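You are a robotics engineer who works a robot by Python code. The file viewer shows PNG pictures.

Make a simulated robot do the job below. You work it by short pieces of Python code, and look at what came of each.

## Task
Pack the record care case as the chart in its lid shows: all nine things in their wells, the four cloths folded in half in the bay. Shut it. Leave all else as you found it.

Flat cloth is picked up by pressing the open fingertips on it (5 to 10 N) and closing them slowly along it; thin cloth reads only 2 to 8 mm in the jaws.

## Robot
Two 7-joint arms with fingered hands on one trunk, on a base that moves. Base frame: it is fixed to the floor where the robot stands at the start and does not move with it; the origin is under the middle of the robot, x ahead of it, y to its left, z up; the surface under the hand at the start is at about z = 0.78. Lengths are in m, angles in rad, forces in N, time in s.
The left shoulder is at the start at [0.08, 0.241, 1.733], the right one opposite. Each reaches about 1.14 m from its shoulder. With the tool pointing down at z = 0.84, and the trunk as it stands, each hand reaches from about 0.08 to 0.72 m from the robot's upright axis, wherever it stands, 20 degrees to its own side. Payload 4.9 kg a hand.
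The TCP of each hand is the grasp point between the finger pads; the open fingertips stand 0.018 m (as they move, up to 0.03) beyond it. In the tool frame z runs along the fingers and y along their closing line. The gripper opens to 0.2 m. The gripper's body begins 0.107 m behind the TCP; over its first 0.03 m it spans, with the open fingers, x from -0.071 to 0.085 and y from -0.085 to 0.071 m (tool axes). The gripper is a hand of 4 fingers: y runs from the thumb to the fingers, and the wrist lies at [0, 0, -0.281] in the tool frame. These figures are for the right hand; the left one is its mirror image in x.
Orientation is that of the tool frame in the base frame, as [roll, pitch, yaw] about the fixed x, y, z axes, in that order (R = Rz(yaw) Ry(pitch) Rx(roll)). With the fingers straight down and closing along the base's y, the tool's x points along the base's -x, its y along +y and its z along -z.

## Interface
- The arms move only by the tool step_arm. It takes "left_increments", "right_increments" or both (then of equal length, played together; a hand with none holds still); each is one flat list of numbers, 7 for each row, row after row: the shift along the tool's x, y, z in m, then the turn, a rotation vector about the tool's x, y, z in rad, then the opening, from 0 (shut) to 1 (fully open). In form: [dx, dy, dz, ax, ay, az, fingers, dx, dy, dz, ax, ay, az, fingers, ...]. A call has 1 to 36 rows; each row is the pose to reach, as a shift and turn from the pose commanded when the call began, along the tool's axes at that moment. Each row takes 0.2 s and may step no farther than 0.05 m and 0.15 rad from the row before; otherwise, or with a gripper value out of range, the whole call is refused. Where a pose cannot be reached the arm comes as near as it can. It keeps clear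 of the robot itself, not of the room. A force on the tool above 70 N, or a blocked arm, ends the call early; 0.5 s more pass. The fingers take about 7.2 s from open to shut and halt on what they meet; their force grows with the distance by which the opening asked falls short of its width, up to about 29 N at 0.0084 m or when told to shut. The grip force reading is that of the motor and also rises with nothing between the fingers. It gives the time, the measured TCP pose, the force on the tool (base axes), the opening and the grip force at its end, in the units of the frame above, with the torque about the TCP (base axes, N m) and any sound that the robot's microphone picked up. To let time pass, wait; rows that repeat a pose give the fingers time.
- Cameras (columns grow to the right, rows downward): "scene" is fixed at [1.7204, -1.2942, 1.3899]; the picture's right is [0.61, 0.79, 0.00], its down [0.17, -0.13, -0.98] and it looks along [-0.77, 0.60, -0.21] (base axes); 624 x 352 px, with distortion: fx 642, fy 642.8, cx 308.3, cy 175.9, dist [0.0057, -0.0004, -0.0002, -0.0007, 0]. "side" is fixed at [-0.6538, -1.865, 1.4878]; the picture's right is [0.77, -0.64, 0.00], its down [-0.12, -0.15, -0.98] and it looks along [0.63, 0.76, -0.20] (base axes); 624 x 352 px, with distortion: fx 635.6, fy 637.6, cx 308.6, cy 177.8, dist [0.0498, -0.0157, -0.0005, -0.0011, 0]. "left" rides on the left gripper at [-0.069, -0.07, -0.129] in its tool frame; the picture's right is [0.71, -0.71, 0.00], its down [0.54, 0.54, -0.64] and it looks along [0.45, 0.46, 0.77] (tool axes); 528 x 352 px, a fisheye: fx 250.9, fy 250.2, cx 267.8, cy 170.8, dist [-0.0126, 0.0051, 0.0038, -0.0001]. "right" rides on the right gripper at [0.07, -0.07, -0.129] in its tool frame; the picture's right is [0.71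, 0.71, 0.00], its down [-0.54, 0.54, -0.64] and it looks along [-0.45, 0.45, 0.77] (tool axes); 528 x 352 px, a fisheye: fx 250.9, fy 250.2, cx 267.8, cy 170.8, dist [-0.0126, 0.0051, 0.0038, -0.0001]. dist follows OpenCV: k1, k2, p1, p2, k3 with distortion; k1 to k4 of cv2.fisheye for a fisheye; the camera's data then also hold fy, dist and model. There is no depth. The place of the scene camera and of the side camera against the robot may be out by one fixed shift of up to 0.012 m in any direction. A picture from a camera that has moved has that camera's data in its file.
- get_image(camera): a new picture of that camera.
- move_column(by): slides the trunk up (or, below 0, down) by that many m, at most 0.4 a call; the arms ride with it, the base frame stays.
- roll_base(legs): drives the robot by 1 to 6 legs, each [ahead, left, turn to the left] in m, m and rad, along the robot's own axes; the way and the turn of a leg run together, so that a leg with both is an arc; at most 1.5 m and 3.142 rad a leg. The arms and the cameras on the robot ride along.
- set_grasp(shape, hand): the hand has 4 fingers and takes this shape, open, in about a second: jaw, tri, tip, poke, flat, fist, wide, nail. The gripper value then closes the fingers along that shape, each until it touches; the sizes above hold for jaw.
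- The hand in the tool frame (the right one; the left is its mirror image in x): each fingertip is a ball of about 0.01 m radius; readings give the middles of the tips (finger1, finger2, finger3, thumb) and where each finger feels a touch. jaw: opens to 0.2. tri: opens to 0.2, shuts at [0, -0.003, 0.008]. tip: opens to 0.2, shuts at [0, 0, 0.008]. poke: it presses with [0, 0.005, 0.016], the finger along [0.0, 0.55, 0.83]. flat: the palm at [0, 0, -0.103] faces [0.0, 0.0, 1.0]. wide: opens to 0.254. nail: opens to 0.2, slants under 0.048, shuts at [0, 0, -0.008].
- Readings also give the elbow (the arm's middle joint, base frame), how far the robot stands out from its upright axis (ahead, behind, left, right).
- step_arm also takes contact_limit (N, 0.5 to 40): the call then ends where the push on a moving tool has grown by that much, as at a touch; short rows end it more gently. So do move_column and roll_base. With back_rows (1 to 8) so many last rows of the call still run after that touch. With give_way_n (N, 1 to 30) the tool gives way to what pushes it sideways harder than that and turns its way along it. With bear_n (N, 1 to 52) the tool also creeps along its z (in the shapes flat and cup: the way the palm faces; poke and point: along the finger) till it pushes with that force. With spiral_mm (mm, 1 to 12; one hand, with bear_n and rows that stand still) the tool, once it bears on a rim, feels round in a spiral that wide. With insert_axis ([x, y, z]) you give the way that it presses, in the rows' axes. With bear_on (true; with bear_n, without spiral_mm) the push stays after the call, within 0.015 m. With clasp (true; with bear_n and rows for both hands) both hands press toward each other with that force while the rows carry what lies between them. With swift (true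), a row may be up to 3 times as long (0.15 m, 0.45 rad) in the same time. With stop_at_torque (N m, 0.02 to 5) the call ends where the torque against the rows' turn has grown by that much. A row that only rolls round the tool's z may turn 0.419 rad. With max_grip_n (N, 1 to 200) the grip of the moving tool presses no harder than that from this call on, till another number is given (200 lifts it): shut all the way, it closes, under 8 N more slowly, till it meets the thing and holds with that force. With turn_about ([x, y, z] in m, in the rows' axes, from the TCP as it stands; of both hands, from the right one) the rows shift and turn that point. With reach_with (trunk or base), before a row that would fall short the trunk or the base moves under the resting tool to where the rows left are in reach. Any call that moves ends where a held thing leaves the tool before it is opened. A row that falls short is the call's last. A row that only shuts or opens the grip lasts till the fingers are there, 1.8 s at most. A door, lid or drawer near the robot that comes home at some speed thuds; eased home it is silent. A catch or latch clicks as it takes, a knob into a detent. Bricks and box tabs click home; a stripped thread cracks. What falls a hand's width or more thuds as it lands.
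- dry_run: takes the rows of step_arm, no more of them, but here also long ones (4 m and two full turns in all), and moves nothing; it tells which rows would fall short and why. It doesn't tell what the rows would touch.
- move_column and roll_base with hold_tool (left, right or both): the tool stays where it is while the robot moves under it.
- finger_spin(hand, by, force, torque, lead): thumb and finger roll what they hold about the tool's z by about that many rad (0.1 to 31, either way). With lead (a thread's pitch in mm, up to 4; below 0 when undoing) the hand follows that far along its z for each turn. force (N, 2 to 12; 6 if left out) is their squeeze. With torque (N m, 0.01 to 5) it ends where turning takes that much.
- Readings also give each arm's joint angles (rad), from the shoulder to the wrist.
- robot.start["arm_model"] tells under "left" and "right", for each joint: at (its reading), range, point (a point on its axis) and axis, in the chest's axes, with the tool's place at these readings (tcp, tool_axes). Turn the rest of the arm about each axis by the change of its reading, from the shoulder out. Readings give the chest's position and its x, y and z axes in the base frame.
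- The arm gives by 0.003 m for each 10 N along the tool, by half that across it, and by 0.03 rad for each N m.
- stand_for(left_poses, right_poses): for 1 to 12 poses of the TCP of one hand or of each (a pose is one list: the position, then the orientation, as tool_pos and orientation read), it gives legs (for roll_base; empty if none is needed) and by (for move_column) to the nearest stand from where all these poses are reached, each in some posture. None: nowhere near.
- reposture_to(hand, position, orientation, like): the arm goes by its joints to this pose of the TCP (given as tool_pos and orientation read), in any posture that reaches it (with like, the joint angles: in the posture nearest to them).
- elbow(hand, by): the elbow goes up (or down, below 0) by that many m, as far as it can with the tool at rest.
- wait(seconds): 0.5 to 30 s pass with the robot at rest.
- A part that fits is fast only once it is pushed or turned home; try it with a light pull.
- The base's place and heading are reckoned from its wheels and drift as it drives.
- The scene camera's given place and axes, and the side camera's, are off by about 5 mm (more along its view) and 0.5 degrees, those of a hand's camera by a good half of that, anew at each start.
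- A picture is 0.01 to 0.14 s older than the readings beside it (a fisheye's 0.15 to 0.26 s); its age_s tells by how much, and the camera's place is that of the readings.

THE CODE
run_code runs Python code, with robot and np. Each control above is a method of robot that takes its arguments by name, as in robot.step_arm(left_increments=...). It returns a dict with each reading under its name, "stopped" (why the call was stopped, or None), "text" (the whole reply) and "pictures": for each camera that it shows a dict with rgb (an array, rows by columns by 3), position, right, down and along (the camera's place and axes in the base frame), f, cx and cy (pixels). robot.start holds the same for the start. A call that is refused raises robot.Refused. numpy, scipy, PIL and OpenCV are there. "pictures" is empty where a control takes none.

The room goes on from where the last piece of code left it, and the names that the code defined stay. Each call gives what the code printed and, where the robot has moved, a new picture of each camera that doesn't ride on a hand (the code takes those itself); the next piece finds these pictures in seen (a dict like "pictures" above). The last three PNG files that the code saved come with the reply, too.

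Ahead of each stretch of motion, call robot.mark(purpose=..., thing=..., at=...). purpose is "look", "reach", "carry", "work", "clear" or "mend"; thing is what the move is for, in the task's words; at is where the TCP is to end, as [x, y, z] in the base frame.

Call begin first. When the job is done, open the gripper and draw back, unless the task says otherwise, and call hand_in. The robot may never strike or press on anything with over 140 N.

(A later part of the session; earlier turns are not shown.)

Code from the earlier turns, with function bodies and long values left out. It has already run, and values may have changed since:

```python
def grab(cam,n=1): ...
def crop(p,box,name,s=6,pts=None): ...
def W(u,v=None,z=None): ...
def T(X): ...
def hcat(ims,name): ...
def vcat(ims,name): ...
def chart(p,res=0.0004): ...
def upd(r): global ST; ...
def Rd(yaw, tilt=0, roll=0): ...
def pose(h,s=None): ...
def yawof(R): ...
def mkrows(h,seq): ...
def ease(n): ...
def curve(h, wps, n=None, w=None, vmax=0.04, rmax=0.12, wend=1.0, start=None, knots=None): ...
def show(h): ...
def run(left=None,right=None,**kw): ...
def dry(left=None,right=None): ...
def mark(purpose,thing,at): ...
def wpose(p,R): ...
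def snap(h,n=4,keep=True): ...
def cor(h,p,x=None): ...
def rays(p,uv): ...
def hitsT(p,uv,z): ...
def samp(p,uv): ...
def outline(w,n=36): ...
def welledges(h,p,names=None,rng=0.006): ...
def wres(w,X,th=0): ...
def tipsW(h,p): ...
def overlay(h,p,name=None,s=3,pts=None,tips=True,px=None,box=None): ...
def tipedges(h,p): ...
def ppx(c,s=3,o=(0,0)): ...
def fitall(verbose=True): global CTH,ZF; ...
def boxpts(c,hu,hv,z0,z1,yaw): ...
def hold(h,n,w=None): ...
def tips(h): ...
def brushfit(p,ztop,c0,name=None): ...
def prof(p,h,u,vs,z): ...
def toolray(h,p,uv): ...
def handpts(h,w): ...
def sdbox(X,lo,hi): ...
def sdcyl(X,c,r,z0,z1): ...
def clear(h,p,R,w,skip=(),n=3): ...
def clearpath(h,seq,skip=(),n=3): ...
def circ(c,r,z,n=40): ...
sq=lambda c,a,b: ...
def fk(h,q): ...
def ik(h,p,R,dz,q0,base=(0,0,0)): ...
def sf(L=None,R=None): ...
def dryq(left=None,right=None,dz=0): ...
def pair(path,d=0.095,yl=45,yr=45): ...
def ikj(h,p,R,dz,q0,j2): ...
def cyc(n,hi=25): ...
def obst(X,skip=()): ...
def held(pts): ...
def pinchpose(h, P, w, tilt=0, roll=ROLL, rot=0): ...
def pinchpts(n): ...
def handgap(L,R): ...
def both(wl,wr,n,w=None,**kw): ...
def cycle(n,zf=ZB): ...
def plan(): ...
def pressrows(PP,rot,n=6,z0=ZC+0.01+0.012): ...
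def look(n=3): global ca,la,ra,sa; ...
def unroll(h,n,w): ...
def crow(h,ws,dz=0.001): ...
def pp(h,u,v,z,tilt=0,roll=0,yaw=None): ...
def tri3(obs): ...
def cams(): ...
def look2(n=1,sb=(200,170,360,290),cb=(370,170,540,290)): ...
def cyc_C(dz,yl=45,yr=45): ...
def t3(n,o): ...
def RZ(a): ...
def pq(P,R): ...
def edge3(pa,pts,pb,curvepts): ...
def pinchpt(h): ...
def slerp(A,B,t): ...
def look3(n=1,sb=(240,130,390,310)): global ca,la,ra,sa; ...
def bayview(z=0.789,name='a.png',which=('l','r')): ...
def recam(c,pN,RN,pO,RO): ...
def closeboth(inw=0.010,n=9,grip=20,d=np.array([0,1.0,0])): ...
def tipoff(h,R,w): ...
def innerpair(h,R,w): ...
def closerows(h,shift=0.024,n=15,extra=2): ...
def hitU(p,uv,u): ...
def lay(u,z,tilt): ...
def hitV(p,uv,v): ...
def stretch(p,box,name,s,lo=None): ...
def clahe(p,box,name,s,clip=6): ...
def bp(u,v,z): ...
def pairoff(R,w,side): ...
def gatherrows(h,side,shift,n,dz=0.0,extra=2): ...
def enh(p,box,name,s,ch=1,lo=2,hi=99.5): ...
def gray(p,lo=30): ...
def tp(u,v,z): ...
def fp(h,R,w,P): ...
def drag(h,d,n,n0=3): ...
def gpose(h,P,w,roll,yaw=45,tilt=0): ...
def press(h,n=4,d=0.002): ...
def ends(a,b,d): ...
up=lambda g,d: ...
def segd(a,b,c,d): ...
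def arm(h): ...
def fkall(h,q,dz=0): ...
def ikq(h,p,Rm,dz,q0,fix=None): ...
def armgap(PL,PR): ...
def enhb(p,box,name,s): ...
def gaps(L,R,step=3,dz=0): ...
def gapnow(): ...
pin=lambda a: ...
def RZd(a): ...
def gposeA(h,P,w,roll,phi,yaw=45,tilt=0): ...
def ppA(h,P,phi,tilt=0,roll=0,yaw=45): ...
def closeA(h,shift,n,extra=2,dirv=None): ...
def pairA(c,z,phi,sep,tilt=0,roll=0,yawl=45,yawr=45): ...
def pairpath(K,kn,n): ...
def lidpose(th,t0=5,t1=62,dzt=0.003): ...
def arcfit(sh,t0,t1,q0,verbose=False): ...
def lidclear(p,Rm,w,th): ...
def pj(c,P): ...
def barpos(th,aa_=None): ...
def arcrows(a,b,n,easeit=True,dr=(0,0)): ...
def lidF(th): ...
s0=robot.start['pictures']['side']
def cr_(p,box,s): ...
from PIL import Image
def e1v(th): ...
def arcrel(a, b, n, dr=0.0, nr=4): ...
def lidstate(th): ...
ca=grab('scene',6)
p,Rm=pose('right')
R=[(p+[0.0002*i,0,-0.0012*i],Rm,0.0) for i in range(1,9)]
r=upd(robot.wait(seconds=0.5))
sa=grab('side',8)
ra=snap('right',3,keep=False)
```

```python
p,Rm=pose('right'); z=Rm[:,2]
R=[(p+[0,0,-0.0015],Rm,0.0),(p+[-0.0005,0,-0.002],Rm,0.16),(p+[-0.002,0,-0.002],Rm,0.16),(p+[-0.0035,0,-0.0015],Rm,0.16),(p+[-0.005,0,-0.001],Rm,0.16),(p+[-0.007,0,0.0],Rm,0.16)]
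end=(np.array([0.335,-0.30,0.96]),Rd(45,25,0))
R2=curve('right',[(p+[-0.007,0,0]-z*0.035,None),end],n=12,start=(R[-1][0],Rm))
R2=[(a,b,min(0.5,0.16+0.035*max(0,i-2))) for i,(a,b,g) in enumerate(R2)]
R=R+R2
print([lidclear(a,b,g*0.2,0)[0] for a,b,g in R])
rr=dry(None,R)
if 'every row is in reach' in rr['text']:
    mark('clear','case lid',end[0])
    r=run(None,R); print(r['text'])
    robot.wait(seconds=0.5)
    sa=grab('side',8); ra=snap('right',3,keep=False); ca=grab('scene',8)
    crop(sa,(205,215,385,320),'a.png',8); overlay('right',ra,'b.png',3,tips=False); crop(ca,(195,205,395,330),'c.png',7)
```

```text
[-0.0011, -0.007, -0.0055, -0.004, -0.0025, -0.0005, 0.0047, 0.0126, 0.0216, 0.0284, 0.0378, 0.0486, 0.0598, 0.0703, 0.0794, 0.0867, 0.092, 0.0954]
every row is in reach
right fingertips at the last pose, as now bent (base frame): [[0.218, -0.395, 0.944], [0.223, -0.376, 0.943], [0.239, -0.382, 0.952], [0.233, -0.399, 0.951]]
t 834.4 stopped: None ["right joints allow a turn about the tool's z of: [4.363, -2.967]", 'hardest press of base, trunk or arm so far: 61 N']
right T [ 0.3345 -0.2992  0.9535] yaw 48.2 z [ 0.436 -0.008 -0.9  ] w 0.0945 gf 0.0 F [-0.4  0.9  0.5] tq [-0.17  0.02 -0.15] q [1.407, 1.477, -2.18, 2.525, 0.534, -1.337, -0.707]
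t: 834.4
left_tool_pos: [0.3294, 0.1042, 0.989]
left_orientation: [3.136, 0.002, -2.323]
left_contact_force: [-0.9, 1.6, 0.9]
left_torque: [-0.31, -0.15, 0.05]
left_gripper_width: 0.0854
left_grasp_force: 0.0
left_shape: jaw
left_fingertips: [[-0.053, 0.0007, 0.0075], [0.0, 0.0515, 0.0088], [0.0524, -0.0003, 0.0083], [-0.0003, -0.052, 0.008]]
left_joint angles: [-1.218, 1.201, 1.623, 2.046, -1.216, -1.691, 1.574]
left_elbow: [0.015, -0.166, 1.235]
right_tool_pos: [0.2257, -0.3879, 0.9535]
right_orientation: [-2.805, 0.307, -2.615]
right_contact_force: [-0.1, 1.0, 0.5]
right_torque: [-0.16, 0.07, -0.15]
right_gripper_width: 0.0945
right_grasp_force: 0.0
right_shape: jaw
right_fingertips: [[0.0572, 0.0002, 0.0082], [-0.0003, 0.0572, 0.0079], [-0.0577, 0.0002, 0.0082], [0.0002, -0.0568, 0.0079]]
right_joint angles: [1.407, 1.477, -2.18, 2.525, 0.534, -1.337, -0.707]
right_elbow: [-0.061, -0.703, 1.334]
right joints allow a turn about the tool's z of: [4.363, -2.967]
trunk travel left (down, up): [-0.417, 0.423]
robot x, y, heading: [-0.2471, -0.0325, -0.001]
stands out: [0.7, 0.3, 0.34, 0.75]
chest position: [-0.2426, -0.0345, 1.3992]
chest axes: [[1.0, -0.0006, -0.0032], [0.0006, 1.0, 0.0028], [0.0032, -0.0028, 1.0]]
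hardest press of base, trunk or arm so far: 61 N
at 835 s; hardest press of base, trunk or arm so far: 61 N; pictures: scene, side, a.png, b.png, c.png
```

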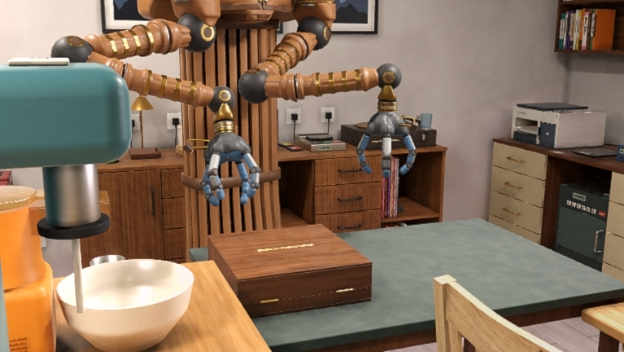

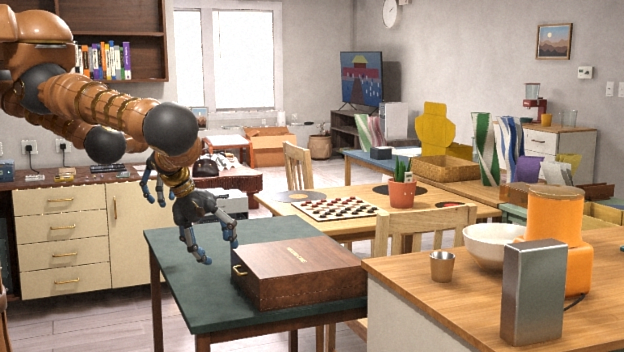

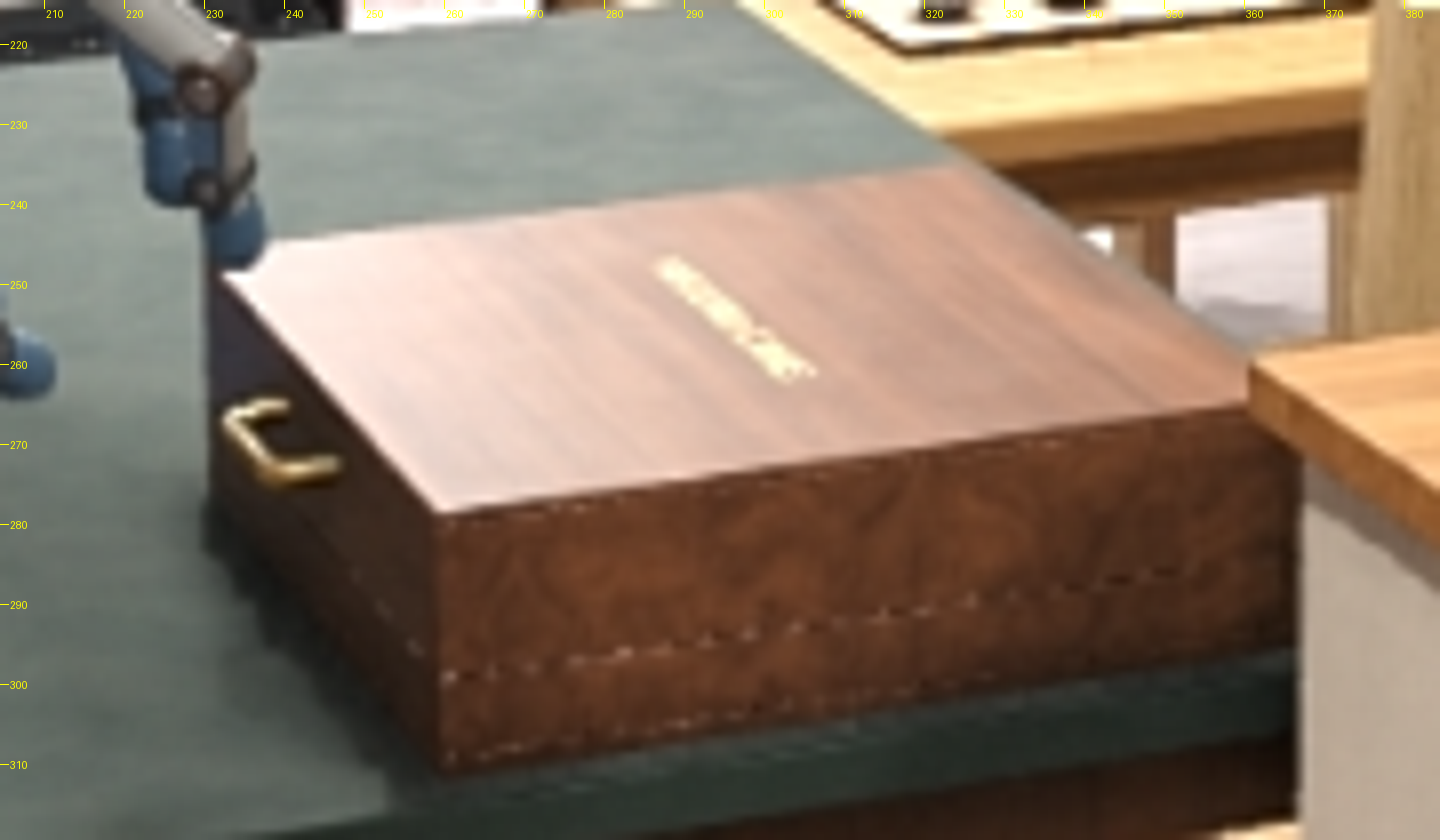

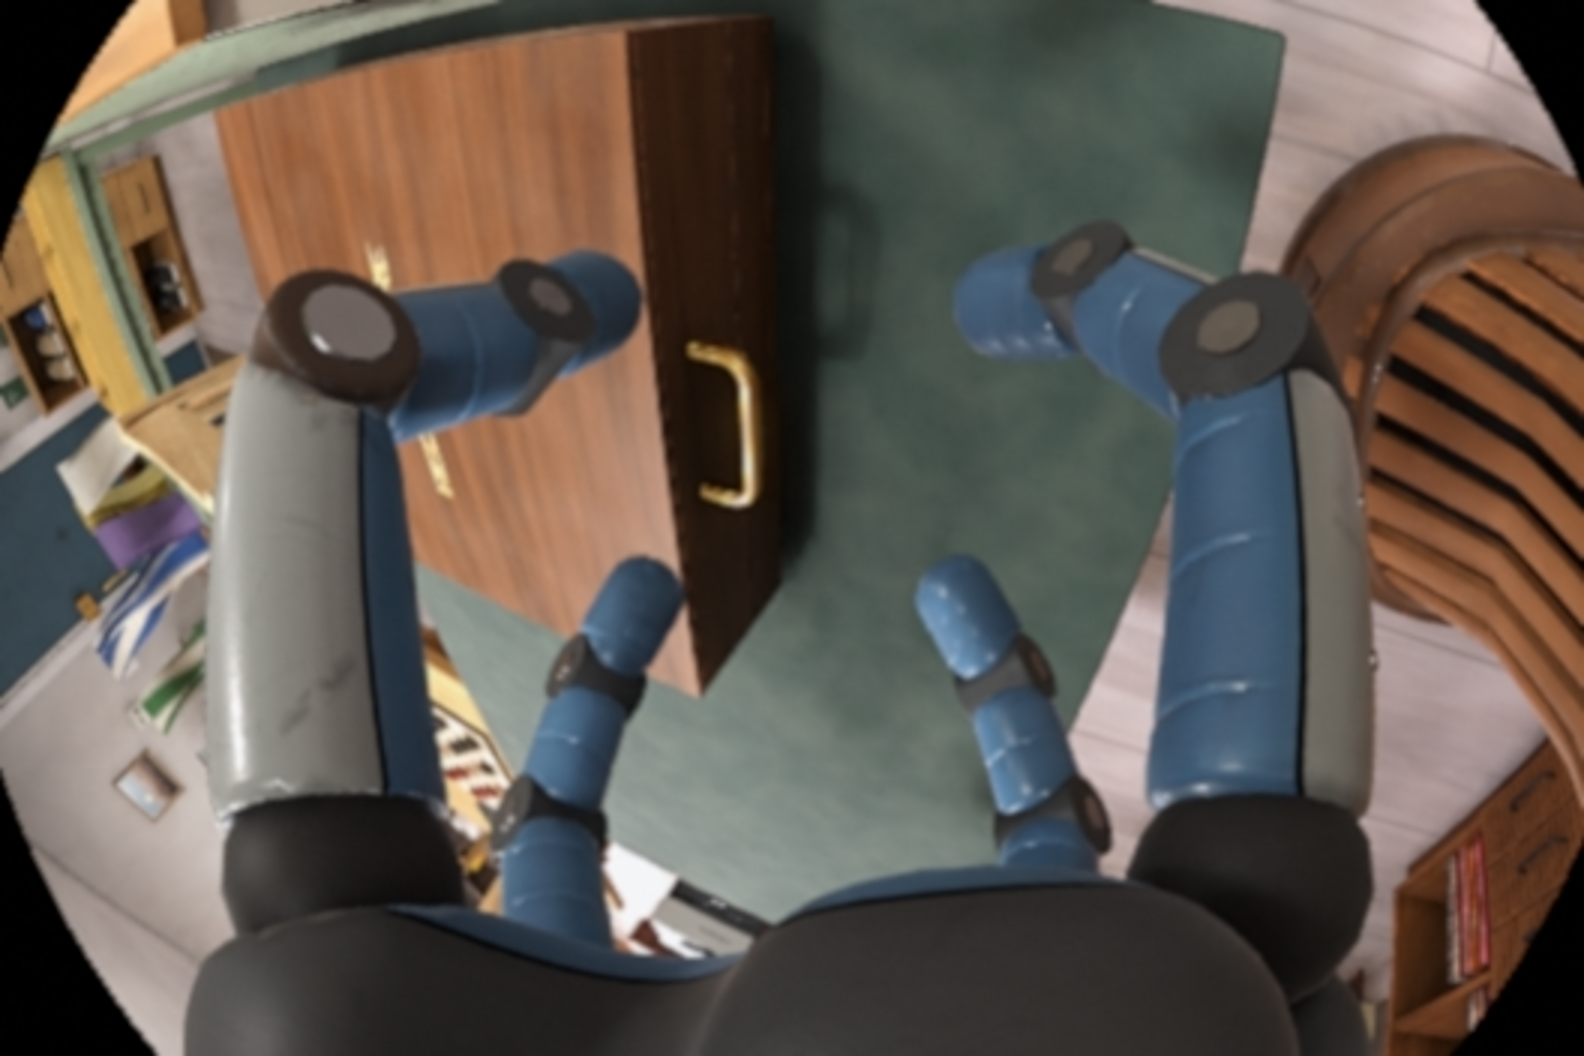

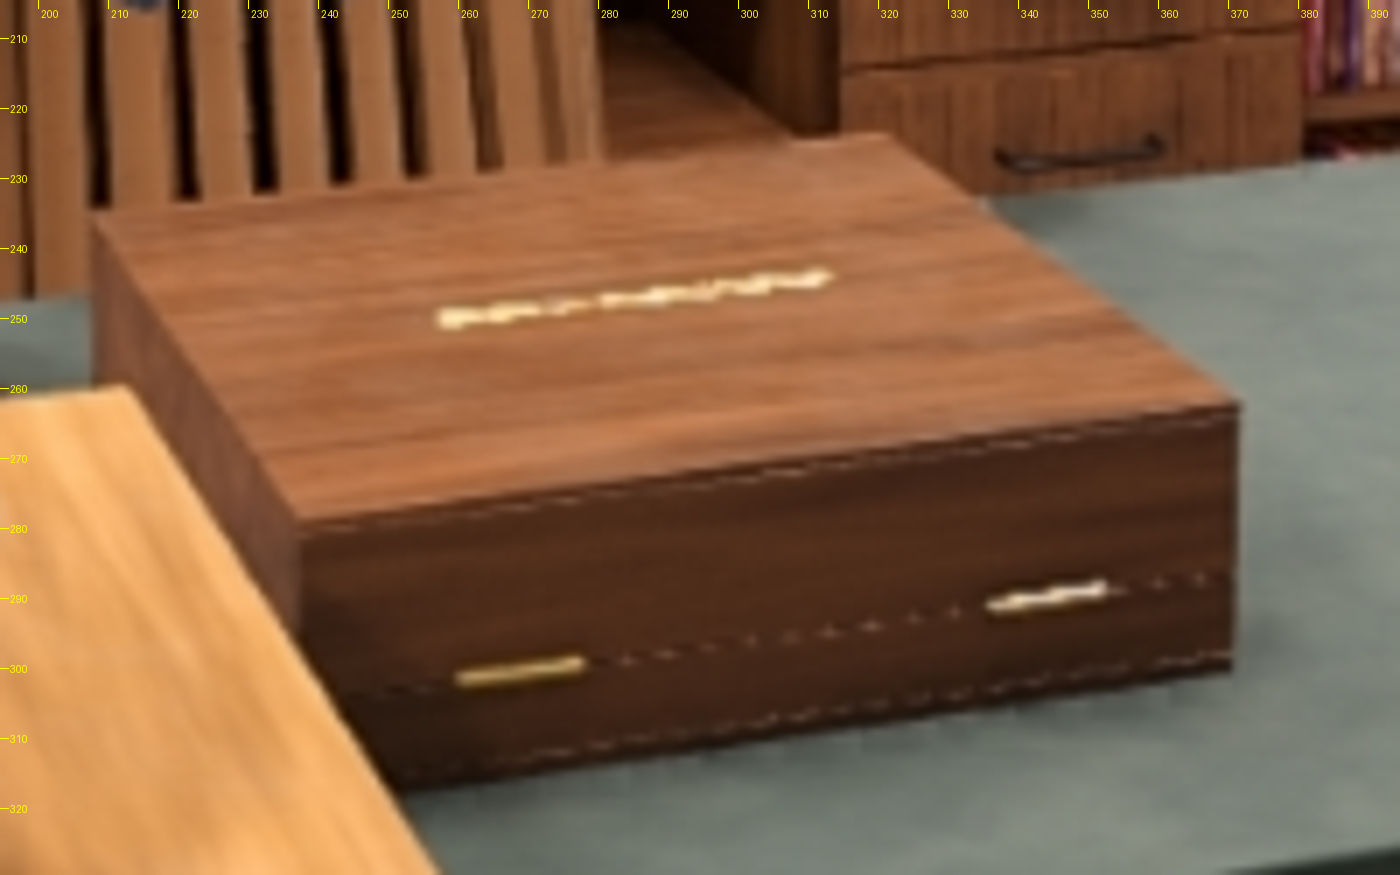

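```python
from PIL import Image
ims=[]
for c in ["scene","side","right"]:
    r=robot.get_image(camera=c)
    p=r["pictures"][c]
    im=Image.fromarray(np.asarray(p["rgb"]).astype(np.uint8))
    im=im.resize((im.width*2,im.height*2),Image.LANCZOS)
    im.save(f"final_{c}.png")
print(r["text"][:1500])
```

```text
taken
at 835 s; hardest press of base, trunk or arm so far: 61 N; pictures: final_scene.png, final_side.png, final_right.png
```

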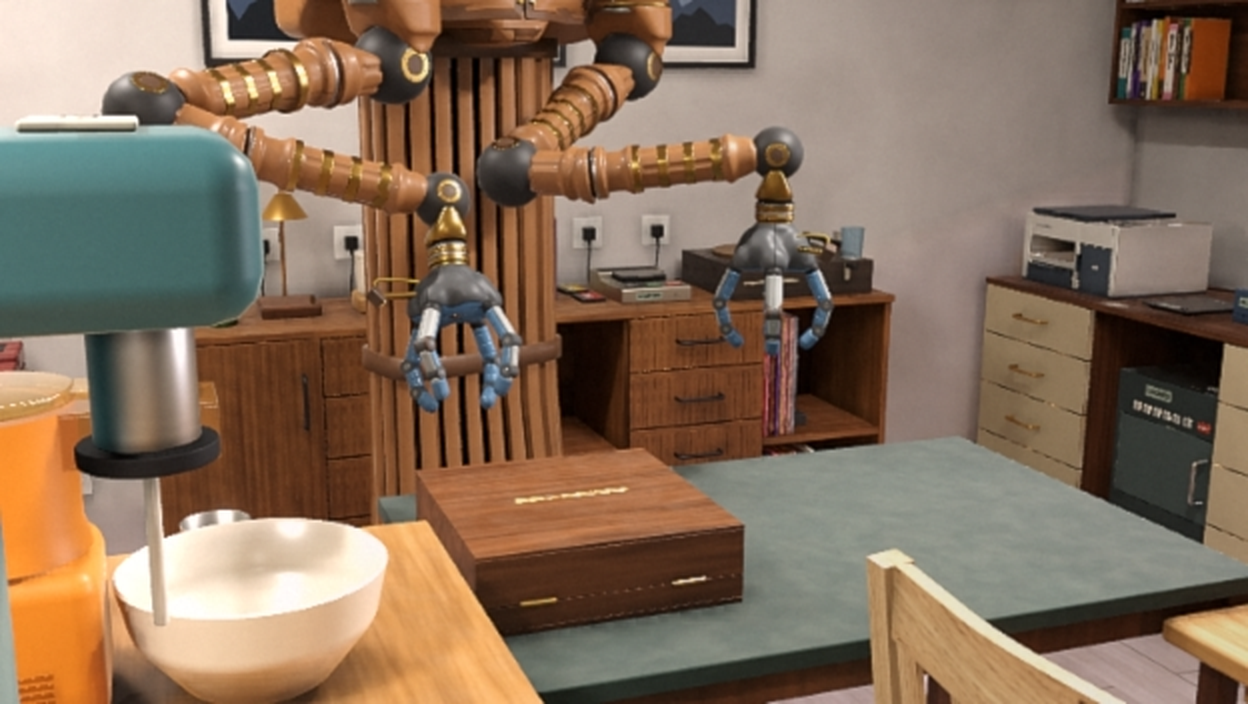

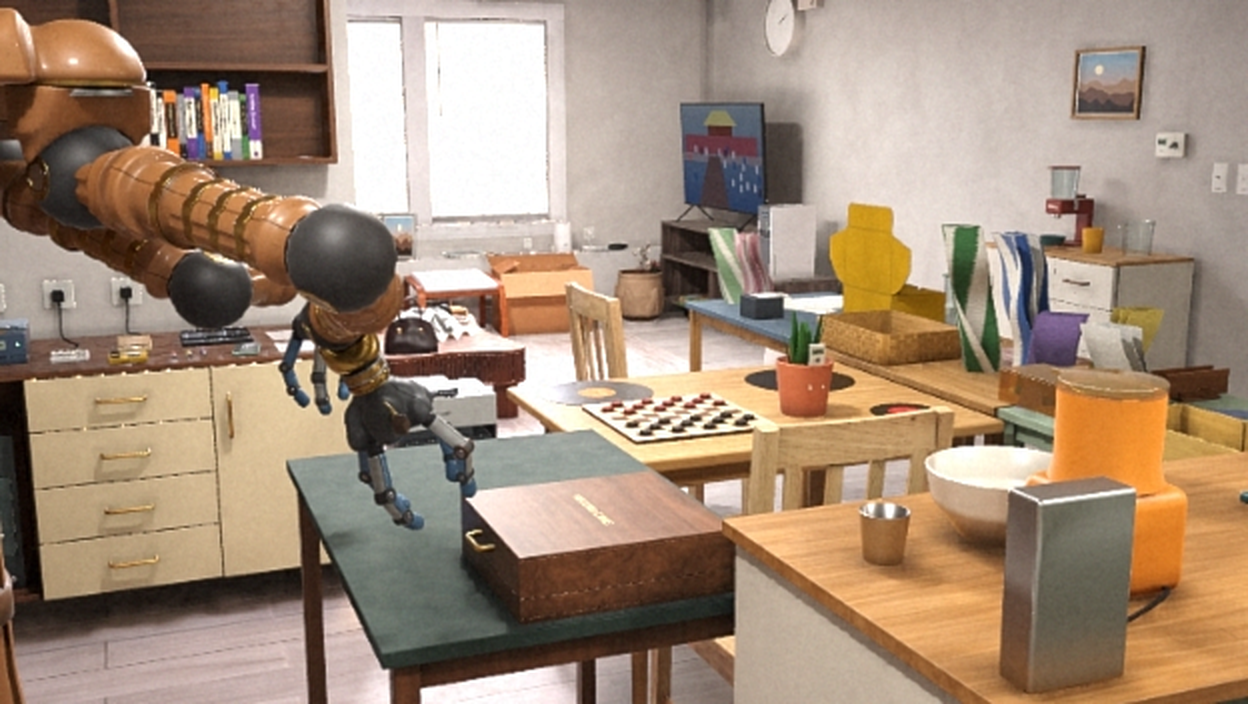

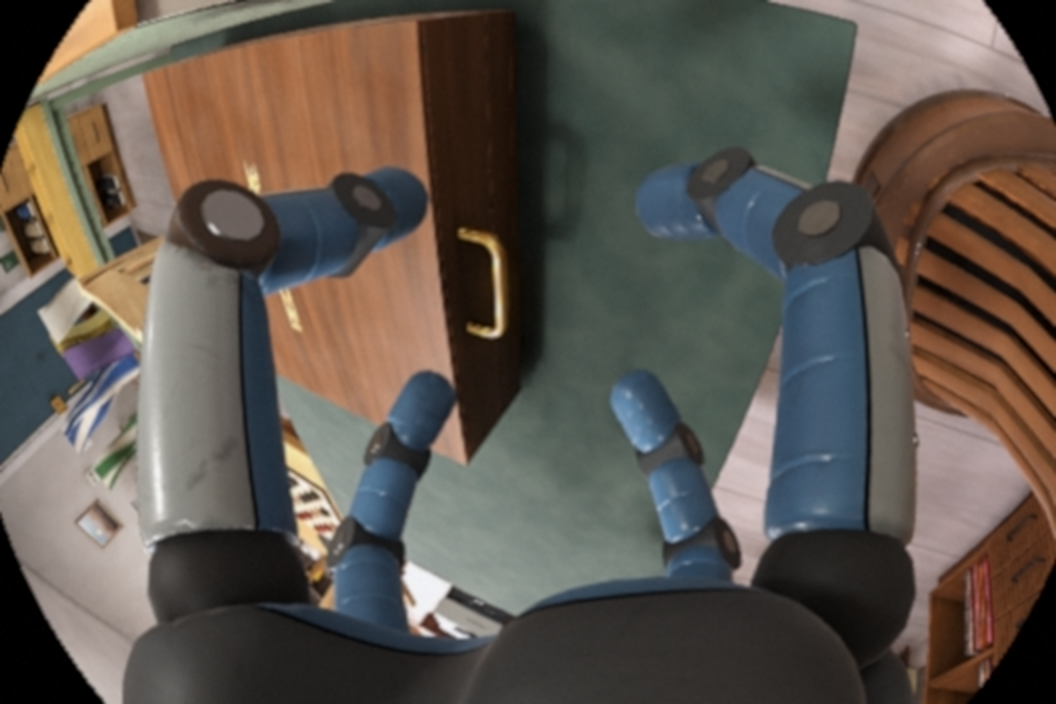

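Request:
hand_in()

```text
Handed in.
```

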